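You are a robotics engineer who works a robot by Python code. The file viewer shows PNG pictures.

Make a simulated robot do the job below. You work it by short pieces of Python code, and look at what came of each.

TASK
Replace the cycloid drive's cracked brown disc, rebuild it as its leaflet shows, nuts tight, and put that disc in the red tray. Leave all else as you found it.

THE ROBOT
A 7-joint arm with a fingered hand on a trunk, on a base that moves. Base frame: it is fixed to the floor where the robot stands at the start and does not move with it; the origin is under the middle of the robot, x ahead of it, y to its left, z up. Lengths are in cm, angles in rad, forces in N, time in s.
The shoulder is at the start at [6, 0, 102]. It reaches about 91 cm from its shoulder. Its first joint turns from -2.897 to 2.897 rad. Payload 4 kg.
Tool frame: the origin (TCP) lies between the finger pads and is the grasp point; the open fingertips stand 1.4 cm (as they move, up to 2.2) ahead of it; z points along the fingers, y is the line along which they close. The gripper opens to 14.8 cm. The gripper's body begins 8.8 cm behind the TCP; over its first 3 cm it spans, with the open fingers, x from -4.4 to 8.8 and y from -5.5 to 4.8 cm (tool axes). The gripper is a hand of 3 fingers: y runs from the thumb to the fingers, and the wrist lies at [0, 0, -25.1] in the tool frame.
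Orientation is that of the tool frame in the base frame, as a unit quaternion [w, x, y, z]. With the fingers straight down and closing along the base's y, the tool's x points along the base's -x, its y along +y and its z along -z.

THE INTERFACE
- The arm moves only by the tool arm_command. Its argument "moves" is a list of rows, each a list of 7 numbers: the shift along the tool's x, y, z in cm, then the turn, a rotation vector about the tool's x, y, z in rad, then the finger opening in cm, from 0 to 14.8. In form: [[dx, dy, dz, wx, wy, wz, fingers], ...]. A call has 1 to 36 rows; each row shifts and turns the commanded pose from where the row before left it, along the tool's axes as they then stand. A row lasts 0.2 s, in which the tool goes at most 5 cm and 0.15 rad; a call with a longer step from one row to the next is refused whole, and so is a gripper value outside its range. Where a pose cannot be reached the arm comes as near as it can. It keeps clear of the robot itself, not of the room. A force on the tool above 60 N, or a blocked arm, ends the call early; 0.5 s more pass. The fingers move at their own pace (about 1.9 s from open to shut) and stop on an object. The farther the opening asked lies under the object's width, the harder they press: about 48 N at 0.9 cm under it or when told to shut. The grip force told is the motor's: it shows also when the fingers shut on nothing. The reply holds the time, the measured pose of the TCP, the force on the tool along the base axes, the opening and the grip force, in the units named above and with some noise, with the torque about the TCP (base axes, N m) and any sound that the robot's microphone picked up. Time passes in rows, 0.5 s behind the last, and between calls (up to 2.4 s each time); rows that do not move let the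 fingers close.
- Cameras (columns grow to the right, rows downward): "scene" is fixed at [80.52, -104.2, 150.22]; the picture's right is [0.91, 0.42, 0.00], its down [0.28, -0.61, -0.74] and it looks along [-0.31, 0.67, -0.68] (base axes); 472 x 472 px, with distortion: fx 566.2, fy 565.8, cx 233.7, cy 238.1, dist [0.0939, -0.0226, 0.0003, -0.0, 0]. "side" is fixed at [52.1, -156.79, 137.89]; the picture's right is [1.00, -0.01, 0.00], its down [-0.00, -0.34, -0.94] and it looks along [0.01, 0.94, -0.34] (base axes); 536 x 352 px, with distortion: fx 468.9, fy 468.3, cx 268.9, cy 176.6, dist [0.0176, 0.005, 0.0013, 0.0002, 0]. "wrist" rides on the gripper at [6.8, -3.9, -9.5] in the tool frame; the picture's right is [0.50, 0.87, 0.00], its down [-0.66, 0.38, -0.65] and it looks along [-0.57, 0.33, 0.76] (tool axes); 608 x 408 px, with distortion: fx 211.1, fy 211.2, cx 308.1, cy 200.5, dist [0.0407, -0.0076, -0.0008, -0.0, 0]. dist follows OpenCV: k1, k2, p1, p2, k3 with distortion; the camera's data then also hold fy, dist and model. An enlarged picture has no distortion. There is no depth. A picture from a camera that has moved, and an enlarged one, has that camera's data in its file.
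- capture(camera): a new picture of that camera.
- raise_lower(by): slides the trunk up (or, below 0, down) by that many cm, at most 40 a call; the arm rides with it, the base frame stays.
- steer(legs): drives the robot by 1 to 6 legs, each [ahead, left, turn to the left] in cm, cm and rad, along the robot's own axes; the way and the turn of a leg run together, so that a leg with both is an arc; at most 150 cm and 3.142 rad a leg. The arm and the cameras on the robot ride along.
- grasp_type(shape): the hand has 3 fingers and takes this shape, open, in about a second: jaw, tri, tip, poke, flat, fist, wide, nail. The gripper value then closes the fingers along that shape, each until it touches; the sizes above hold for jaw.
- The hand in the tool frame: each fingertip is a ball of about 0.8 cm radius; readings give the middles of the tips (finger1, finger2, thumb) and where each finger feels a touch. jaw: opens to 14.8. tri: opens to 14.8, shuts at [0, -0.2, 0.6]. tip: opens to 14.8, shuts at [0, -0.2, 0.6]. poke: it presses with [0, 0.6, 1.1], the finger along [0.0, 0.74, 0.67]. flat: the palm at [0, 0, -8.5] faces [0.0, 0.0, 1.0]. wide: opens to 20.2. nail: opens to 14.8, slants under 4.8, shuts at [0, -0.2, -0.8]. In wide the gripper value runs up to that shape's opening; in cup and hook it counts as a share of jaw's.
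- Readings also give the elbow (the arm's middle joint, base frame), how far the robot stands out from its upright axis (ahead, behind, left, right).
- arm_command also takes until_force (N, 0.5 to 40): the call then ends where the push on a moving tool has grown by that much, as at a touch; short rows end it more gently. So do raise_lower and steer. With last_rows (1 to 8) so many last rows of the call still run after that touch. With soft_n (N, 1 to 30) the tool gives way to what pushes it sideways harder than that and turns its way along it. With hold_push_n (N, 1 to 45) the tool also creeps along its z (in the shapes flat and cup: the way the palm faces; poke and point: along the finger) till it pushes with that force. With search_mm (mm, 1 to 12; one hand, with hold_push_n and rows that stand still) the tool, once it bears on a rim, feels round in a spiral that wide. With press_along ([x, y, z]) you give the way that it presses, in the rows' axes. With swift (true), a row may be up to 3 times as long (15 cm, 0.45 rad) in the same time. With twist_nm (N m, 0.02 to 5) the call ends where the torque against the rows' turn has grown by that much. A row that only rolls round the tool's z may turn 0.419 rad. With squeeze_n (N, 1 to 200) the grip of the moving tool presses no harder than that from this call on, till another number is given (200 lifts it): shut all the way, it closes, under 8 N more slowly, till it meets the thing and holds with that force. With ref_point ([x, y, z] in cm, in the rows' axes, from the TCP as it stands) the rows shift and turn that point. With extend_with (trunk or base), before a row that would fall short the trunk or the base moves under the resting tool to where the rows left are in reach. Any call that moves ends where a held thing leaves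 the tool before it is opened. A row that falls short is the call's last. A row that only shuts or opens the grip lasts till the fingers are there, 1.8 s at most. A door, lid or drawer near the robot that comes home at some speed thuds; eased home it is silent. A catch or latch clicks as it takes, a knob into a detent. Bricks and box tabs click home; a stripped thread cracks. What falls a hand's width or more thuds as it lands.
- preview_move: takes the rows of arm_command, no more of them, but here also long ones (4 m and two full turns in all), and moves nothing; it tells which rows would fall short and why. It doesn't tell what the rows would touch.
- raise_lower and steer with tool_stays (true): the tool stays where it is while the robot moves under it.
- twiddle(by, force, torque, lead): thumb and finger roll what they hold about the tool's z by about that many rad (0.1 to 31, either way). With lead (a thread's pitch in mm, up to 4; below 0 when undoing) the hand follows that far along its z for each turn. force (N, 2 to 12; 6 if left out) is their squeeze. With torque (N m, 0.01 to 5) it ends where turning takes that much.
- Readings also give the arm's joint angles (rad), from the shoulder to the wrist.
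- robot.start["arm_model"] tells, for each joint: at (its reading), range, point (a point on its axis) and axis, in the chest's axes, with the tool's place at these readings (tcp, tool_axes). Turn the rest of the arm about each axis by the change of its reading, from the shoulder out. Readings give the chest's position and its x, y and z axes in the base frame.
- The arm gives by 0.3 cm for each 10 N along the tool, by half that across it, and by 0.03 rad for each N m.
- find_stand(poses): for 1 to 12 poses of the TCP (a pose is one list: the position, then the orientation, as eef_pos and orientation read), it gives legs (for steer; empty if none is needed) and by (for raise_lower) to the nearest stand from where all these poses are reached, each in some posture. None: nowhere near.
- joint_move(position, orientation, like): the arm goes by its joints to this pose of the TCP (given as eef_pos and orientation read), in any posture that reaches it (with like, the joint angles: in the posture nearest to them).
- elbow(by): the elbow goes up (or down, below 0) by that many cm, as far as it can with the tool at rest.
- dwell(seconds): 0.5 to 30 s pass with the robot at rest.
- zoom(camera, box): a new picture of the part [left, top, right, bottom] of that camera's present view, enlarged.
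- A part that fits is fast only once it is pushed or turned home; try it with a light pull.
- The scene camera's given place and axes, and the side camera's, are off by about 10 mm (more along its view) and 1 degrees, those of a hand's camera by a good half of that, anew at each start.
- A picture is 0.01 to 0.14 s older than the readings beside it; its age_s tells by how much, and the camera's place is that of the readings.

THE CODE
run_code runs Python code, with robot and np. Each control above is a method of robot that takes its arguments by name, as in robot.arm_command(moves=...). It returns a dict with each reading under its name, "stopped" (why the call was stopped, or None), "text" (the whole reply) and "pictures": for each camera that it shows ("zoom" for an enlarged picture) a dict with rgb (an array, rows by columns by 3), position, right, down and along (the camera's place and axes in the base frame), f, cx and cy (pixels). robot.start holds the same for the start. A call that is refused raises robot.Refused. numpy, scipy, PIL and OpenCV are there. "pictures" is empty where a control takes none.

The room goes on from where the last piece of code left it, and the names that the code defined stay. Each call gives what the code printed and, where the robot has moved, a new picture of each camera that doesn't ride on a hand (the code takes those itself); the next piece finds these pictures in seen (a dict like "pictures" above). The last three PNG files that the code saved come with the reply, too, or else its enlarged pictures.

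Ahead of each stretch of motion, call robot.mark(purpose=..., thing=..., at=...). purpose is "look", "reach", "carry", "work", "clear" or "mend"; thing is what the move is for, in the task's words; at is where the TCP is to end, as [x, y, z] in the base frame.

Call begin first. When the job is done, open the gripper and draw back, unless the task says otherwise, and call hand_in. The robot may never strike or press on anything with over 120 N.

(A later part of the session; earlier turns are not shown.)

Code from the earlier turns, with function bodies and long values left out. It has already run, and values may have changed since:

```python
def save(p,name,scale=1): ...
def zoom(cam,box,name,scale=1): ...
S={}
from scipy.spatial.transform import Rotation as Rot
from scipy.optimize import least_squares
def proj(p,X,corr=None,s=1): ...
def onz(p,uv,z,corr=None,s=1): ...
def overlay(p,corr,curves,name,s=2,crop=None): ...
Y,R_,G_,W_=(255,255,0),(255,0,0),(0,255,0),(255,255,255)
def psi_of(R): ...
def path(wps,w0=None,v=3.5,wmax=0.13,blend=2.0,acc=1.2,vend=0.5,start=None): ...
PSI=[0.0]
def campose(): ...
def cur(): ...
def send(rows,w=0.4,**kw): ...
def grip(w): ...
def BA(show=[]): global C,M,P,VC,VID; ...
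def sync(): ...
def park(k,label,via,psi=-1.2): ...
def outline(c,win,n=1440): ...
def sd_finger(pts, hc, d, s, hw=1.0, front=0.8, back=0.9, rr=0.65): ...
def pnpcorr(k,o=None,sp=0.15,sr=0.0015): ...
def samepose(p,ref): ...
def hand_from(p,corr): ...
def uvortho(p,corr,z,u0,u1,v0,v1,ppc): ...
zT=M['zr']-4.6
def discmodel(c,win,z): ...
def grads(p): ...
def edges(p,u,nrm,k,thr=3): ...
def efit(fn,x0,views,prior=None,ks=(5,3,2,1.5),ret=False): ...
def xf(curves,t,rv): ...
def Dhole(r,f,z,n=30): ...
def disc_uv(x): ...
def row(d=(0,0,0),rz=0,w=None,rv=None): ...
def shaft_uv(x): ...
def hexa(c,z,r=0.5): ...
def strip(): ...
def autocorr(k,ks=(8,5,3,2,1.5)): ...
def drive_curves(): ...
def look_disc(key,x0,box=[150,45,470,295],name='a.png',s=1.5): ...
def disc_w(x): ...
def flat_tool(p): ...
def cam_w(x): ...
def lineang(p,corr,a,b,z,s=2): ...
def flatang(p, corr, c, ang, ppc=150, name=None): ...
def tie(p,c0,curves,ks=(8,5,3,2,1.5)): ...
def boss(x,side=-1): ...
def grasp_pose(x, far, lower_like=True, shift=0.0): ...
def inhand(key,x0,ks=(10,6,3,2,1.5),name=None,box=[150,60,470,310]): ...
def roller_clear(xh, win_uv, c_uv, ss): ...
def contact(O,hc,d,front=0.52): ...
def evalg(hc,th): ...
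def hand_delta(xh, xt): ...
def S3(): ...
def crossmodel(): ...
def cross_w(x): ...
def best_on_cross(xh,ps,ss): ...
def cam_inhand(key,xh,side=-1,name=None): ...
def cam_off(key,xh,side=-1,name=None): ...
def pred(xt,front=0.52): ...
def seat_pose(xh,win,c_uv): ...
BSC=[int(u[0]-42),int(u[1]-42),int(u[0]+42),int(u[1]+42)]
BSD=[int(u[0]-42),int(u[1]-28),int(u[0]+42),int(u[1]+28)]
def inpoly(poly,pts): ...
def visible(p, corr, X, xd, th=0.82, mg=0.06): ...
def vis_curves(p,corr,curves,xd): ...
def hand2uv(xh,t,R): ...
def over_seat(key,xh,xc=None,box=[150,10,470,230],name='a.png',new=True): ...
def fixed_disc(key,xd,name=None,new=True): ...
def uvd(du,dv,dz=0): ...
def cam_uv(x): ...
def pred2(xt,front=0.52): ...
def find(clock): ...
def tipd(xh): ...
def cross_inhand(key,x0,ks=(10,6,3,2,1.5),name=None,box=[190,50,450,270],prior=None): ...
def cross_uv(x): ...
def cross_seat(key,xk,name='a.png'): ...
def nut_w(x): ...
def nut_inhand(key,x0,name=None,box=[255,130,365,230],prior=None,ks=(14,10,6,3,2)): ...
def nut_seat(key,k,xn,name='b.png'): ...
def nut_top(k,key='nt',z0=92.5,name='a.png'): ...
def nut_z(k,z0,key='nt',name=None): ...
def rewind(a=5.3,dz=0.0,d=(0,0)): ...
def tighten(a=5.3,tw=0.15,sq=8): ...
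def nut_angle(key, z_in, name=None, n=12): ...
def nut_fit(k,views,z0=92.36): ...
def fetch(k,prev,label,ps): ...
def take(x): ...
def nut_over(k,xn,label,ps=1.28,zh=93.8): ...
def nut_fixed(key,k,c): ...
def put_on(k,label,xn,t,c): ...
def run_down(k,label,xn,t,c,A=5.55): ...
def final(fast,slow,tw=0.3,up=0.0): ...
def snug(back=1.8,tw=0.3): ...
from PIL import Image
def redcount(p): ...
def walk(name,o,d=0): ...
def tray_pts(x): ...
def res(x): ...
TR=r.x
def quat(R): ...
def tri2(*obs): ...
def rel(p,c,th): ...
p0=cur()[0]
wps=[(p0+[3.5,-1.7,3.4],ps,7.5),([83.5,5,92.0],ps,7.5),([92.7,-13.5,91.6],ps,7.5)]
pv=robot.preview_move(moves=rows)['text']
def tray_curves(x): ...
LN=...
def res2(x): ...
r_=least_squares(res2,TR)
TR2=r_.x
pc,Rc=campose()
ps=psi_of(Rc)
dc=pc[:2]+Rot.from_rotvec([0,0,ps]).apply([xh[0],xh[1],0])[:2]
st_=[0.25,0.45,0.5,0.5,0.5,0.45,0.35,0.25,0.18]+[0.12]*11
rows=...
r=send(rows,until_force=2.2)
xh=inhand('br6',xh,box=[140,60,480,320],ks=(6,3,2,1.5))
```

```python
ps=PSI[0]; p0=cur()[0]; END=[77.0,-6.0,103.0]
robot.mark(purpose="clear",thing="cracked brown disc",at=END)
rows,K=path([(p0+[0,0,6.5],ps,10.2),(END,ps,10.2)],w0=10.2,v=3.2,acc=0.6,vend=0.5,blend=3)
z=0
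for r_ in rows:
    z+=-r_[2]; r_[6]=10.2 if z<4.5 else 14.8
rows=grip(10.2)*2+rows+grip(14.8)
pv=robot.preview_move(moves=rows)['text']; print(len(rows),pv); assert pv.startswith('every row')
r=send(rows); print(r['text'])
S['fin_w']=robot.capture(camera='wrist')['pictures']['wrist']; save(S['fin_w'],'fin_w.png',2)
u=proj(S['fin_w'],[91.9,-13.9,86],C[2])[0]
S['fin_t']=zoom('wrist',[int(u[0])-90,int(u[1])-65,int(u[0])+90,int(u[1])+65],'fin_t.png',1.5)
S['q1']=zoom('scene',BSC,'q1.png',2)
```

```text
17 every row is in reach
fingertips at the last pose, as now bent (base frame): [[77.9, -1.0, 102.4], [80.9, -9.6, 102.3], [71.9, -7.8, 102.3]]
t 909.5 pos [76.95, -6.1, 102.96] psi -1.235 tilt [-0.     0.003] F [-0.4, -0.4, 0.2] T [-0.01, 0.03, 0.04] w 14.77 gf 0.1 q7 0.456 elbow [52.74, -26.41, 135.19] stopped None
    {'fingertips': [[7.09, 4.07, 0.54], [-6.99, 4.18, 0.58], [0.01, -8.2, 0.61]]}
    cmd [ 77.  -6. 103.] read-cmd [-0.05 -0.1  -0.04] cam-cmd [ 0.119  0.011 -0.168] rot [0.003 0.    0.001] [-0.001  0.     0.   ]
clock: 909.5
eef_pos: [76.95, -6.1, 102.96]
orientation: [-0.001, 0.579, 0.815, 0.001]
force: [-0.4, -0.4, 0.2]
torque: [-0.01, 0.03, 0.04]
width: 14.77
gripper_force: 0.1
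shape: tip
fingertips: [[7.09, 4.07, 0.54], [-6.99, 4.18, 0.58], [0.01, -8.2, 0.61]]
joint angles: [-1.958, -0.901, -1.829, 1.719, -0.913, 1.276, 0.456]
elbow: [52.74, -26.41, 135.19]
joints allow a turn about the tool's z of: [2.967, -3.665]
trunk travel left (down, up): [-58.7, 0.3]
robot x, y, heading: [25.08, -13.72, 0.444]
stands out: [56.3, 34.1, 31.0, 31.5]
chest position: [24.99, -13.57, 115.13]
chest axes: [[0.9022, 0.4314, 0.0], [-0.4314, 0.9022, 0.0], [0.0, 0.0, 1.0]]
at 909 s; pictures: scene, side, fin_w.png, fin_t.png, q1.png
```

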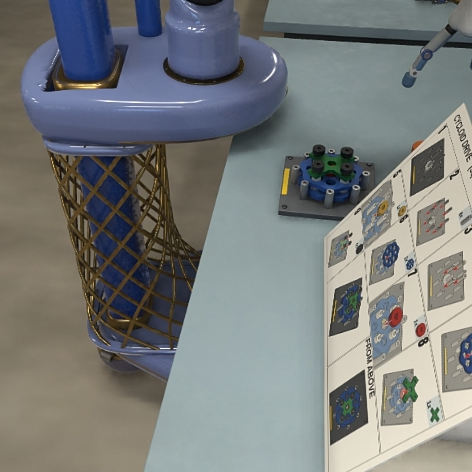

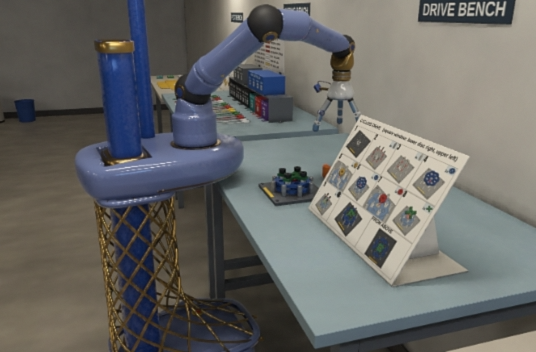

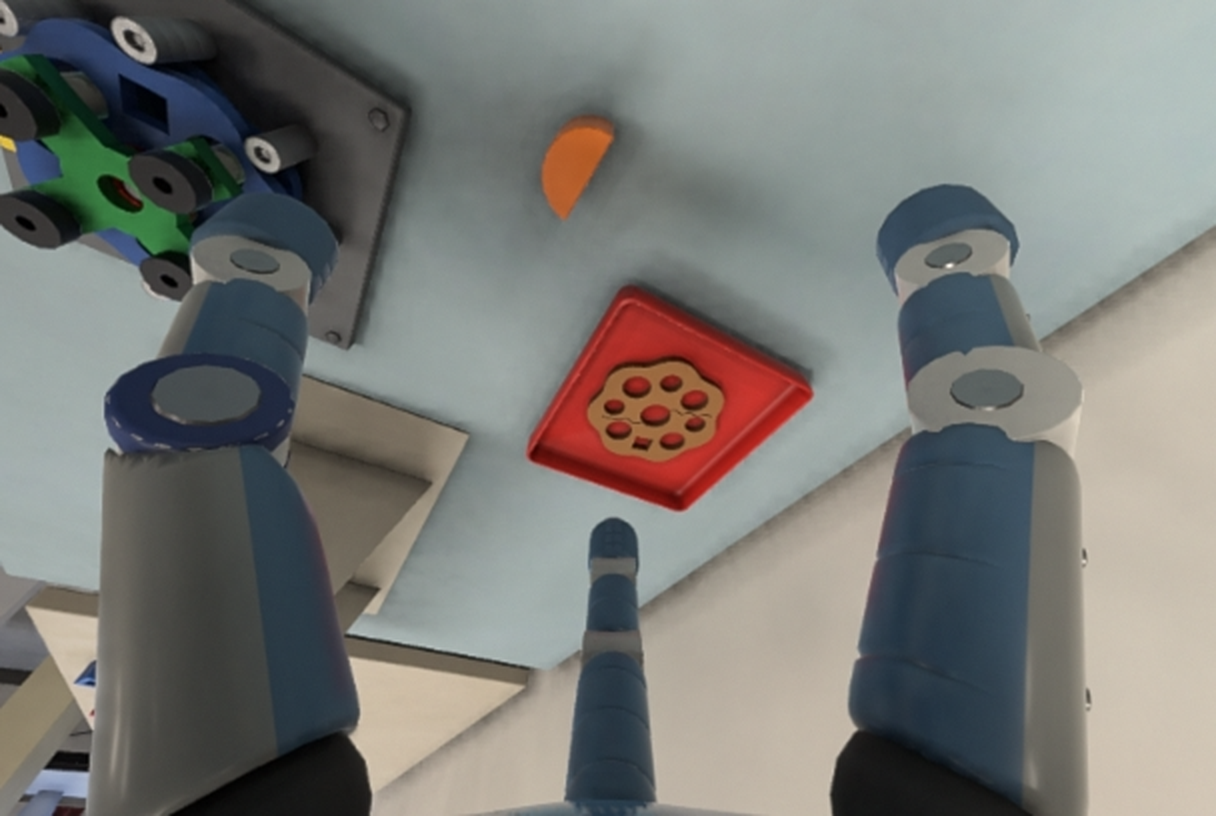

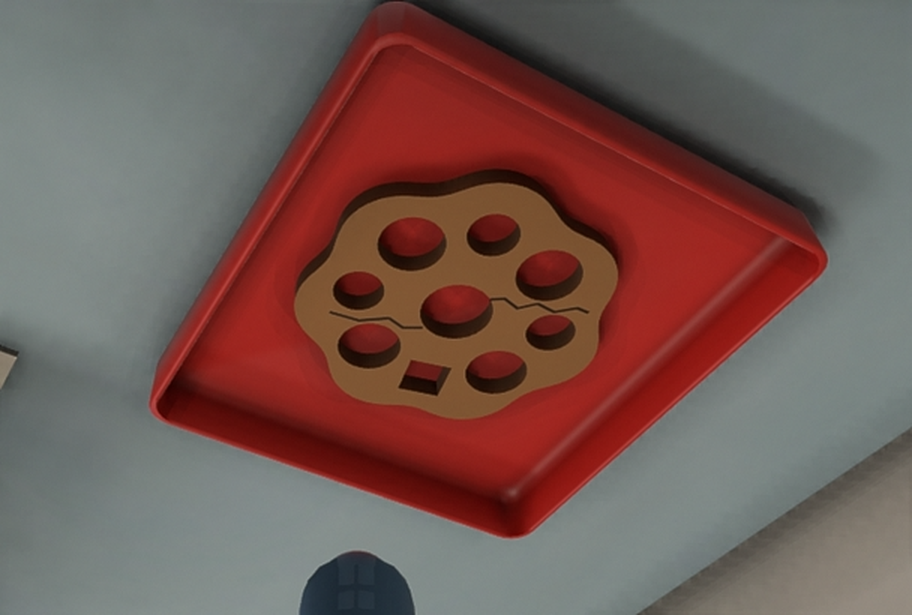

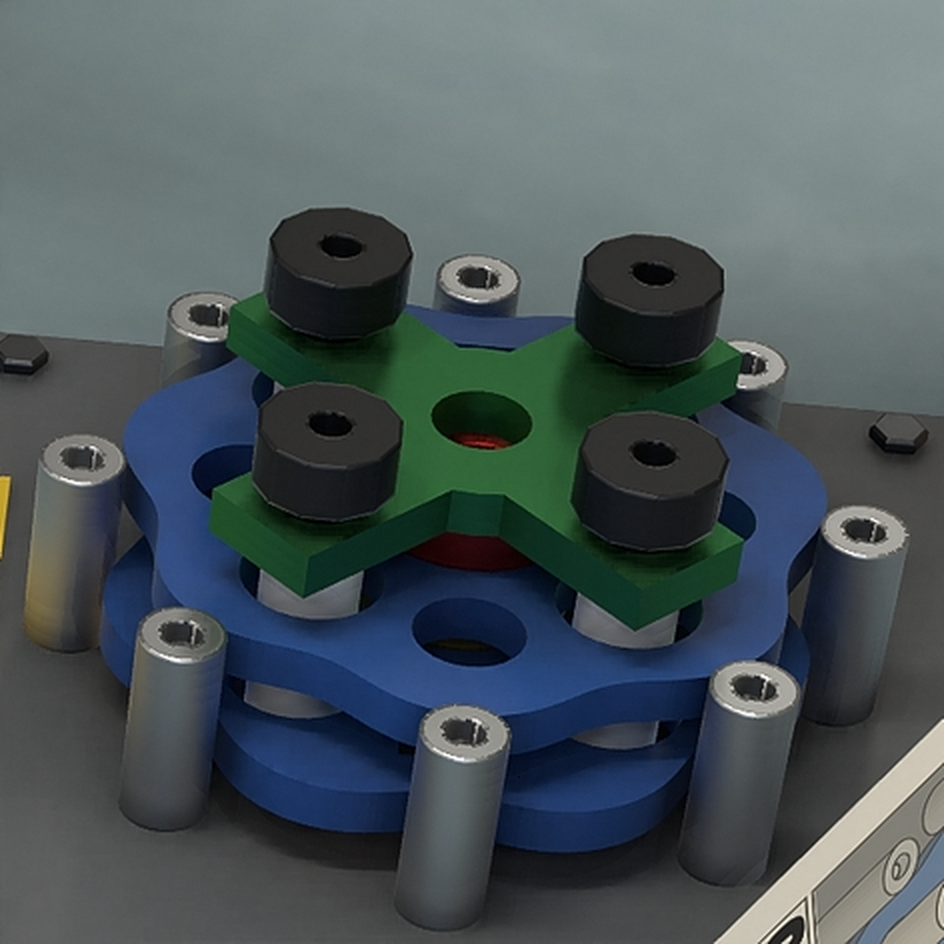

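```python
S['q2']=zoom('side',BSD,'t.png')
print({k:round(float(nut_fit(k,[(S['q1'],C[0]),(S['q2'],C[1])])[0]),3) for k in 'ABCD'})
a0=robot.start['pictures']; s1=robot.capture(camera='scene')['pictures']['scene']['rgb']; d1=robot.capture(camera='side')['pictures']['side']['rgb']
Image.fromarray(np.hstack([a0['scene']['rgb'],s1])).resize((1510,755),Image.LANCZOS).save('cmp_scene.png')
Image.fromarray(np.vstack([a0['side']['rgb'],d1])).resize((965,1267),Image.LANCZOS).save('cmp_side.png')
A_=Image.fromarray(S['sd_drive']['rgb']);B_=Image.fromarray(S['q2']['rgb']).resize(A_.size)
Image.fromarray(np.hstack([np.array(A_),np.array(B_)])).resize((A_.size[0]*3,int(A_.size[1]*1.5)),Image.LANCZOS).save('cmp_drive.png')
```

```text
efit n=132/144 med=0.30 [92.359 -0.    -0.   ]
   efit n=131/144 med=0.35 [92.372  0.     0.   ]
   efit n=129/144 med=0.45 [92.374 -0.002  0.001]
   efit n=130/144 med=0.45 [92.377 -0.003  0.   ]
{'A': 92.359, 'B': 92.372, 'C': 92.374, 'D': 92.377}
at 909 s; pictures: cmp_scene.png, cmp_side.png, cmp_drive.png
```

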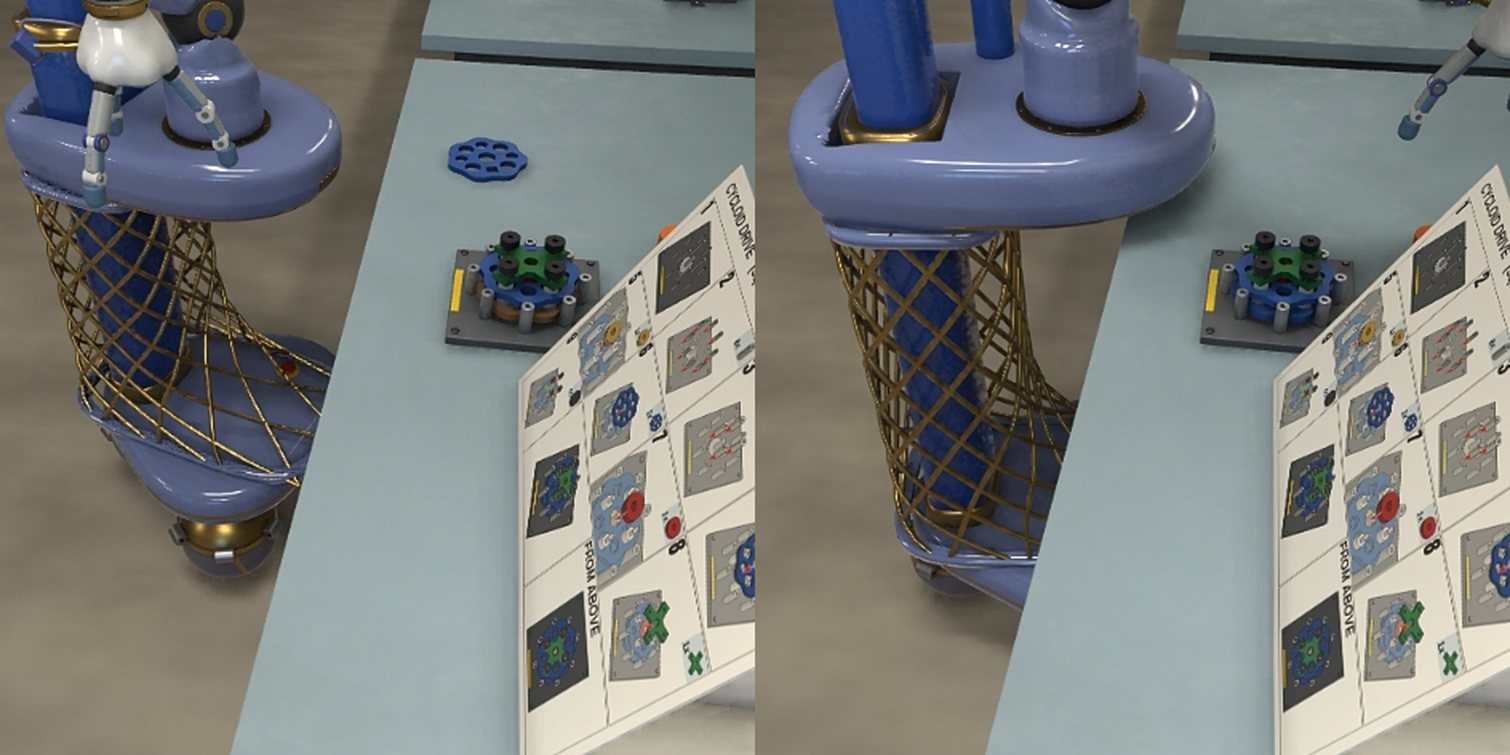

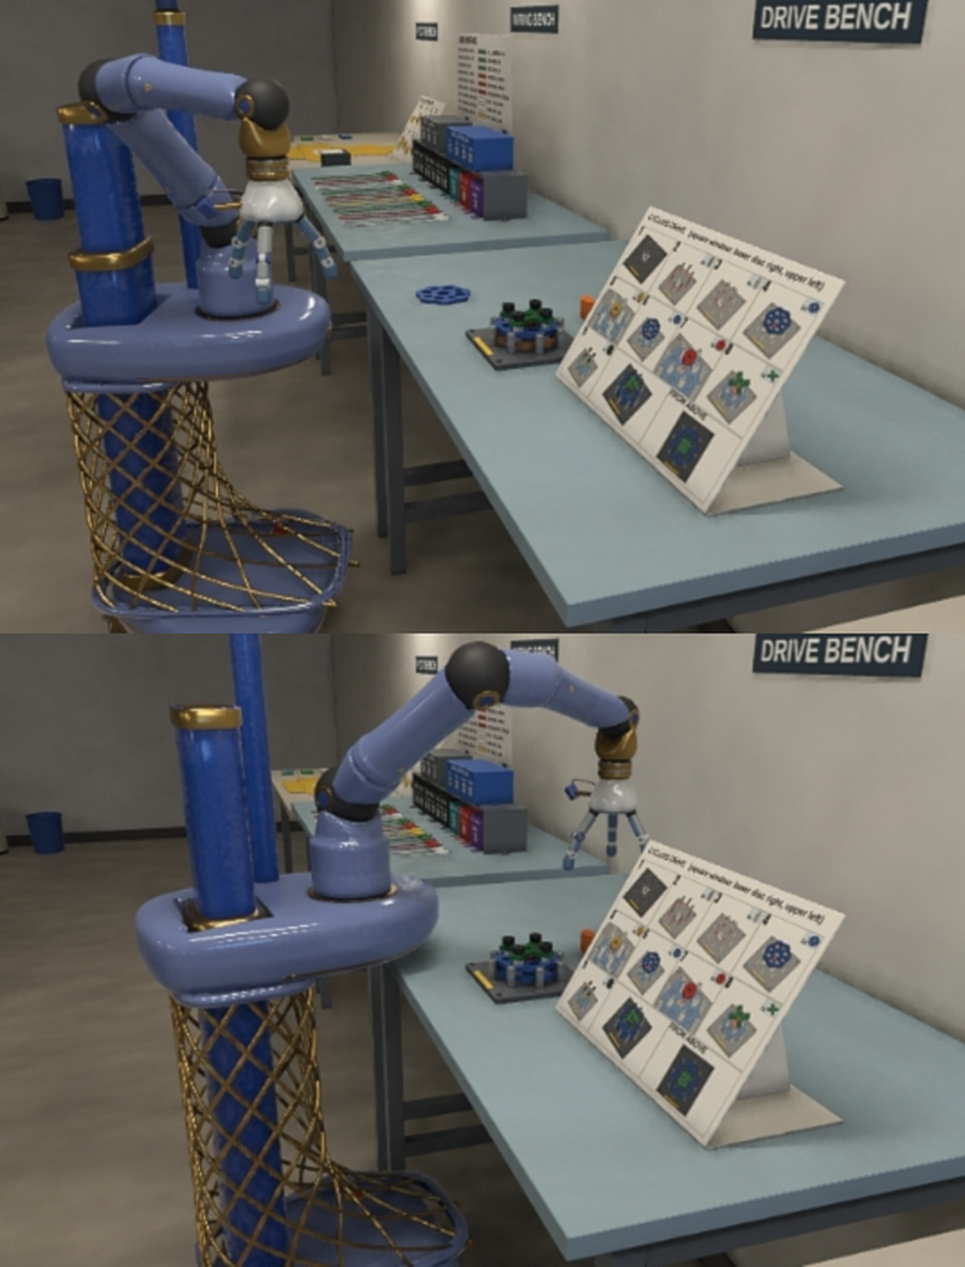

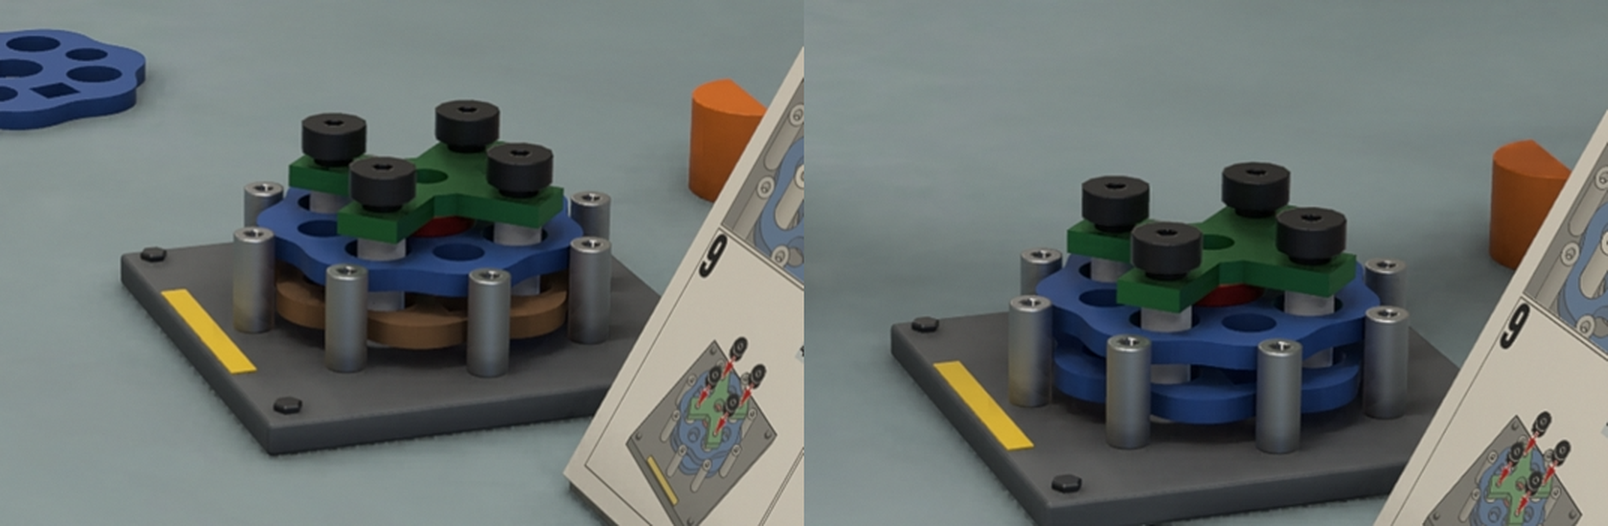

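Request:
hand_in()

```text
Handed in.
```

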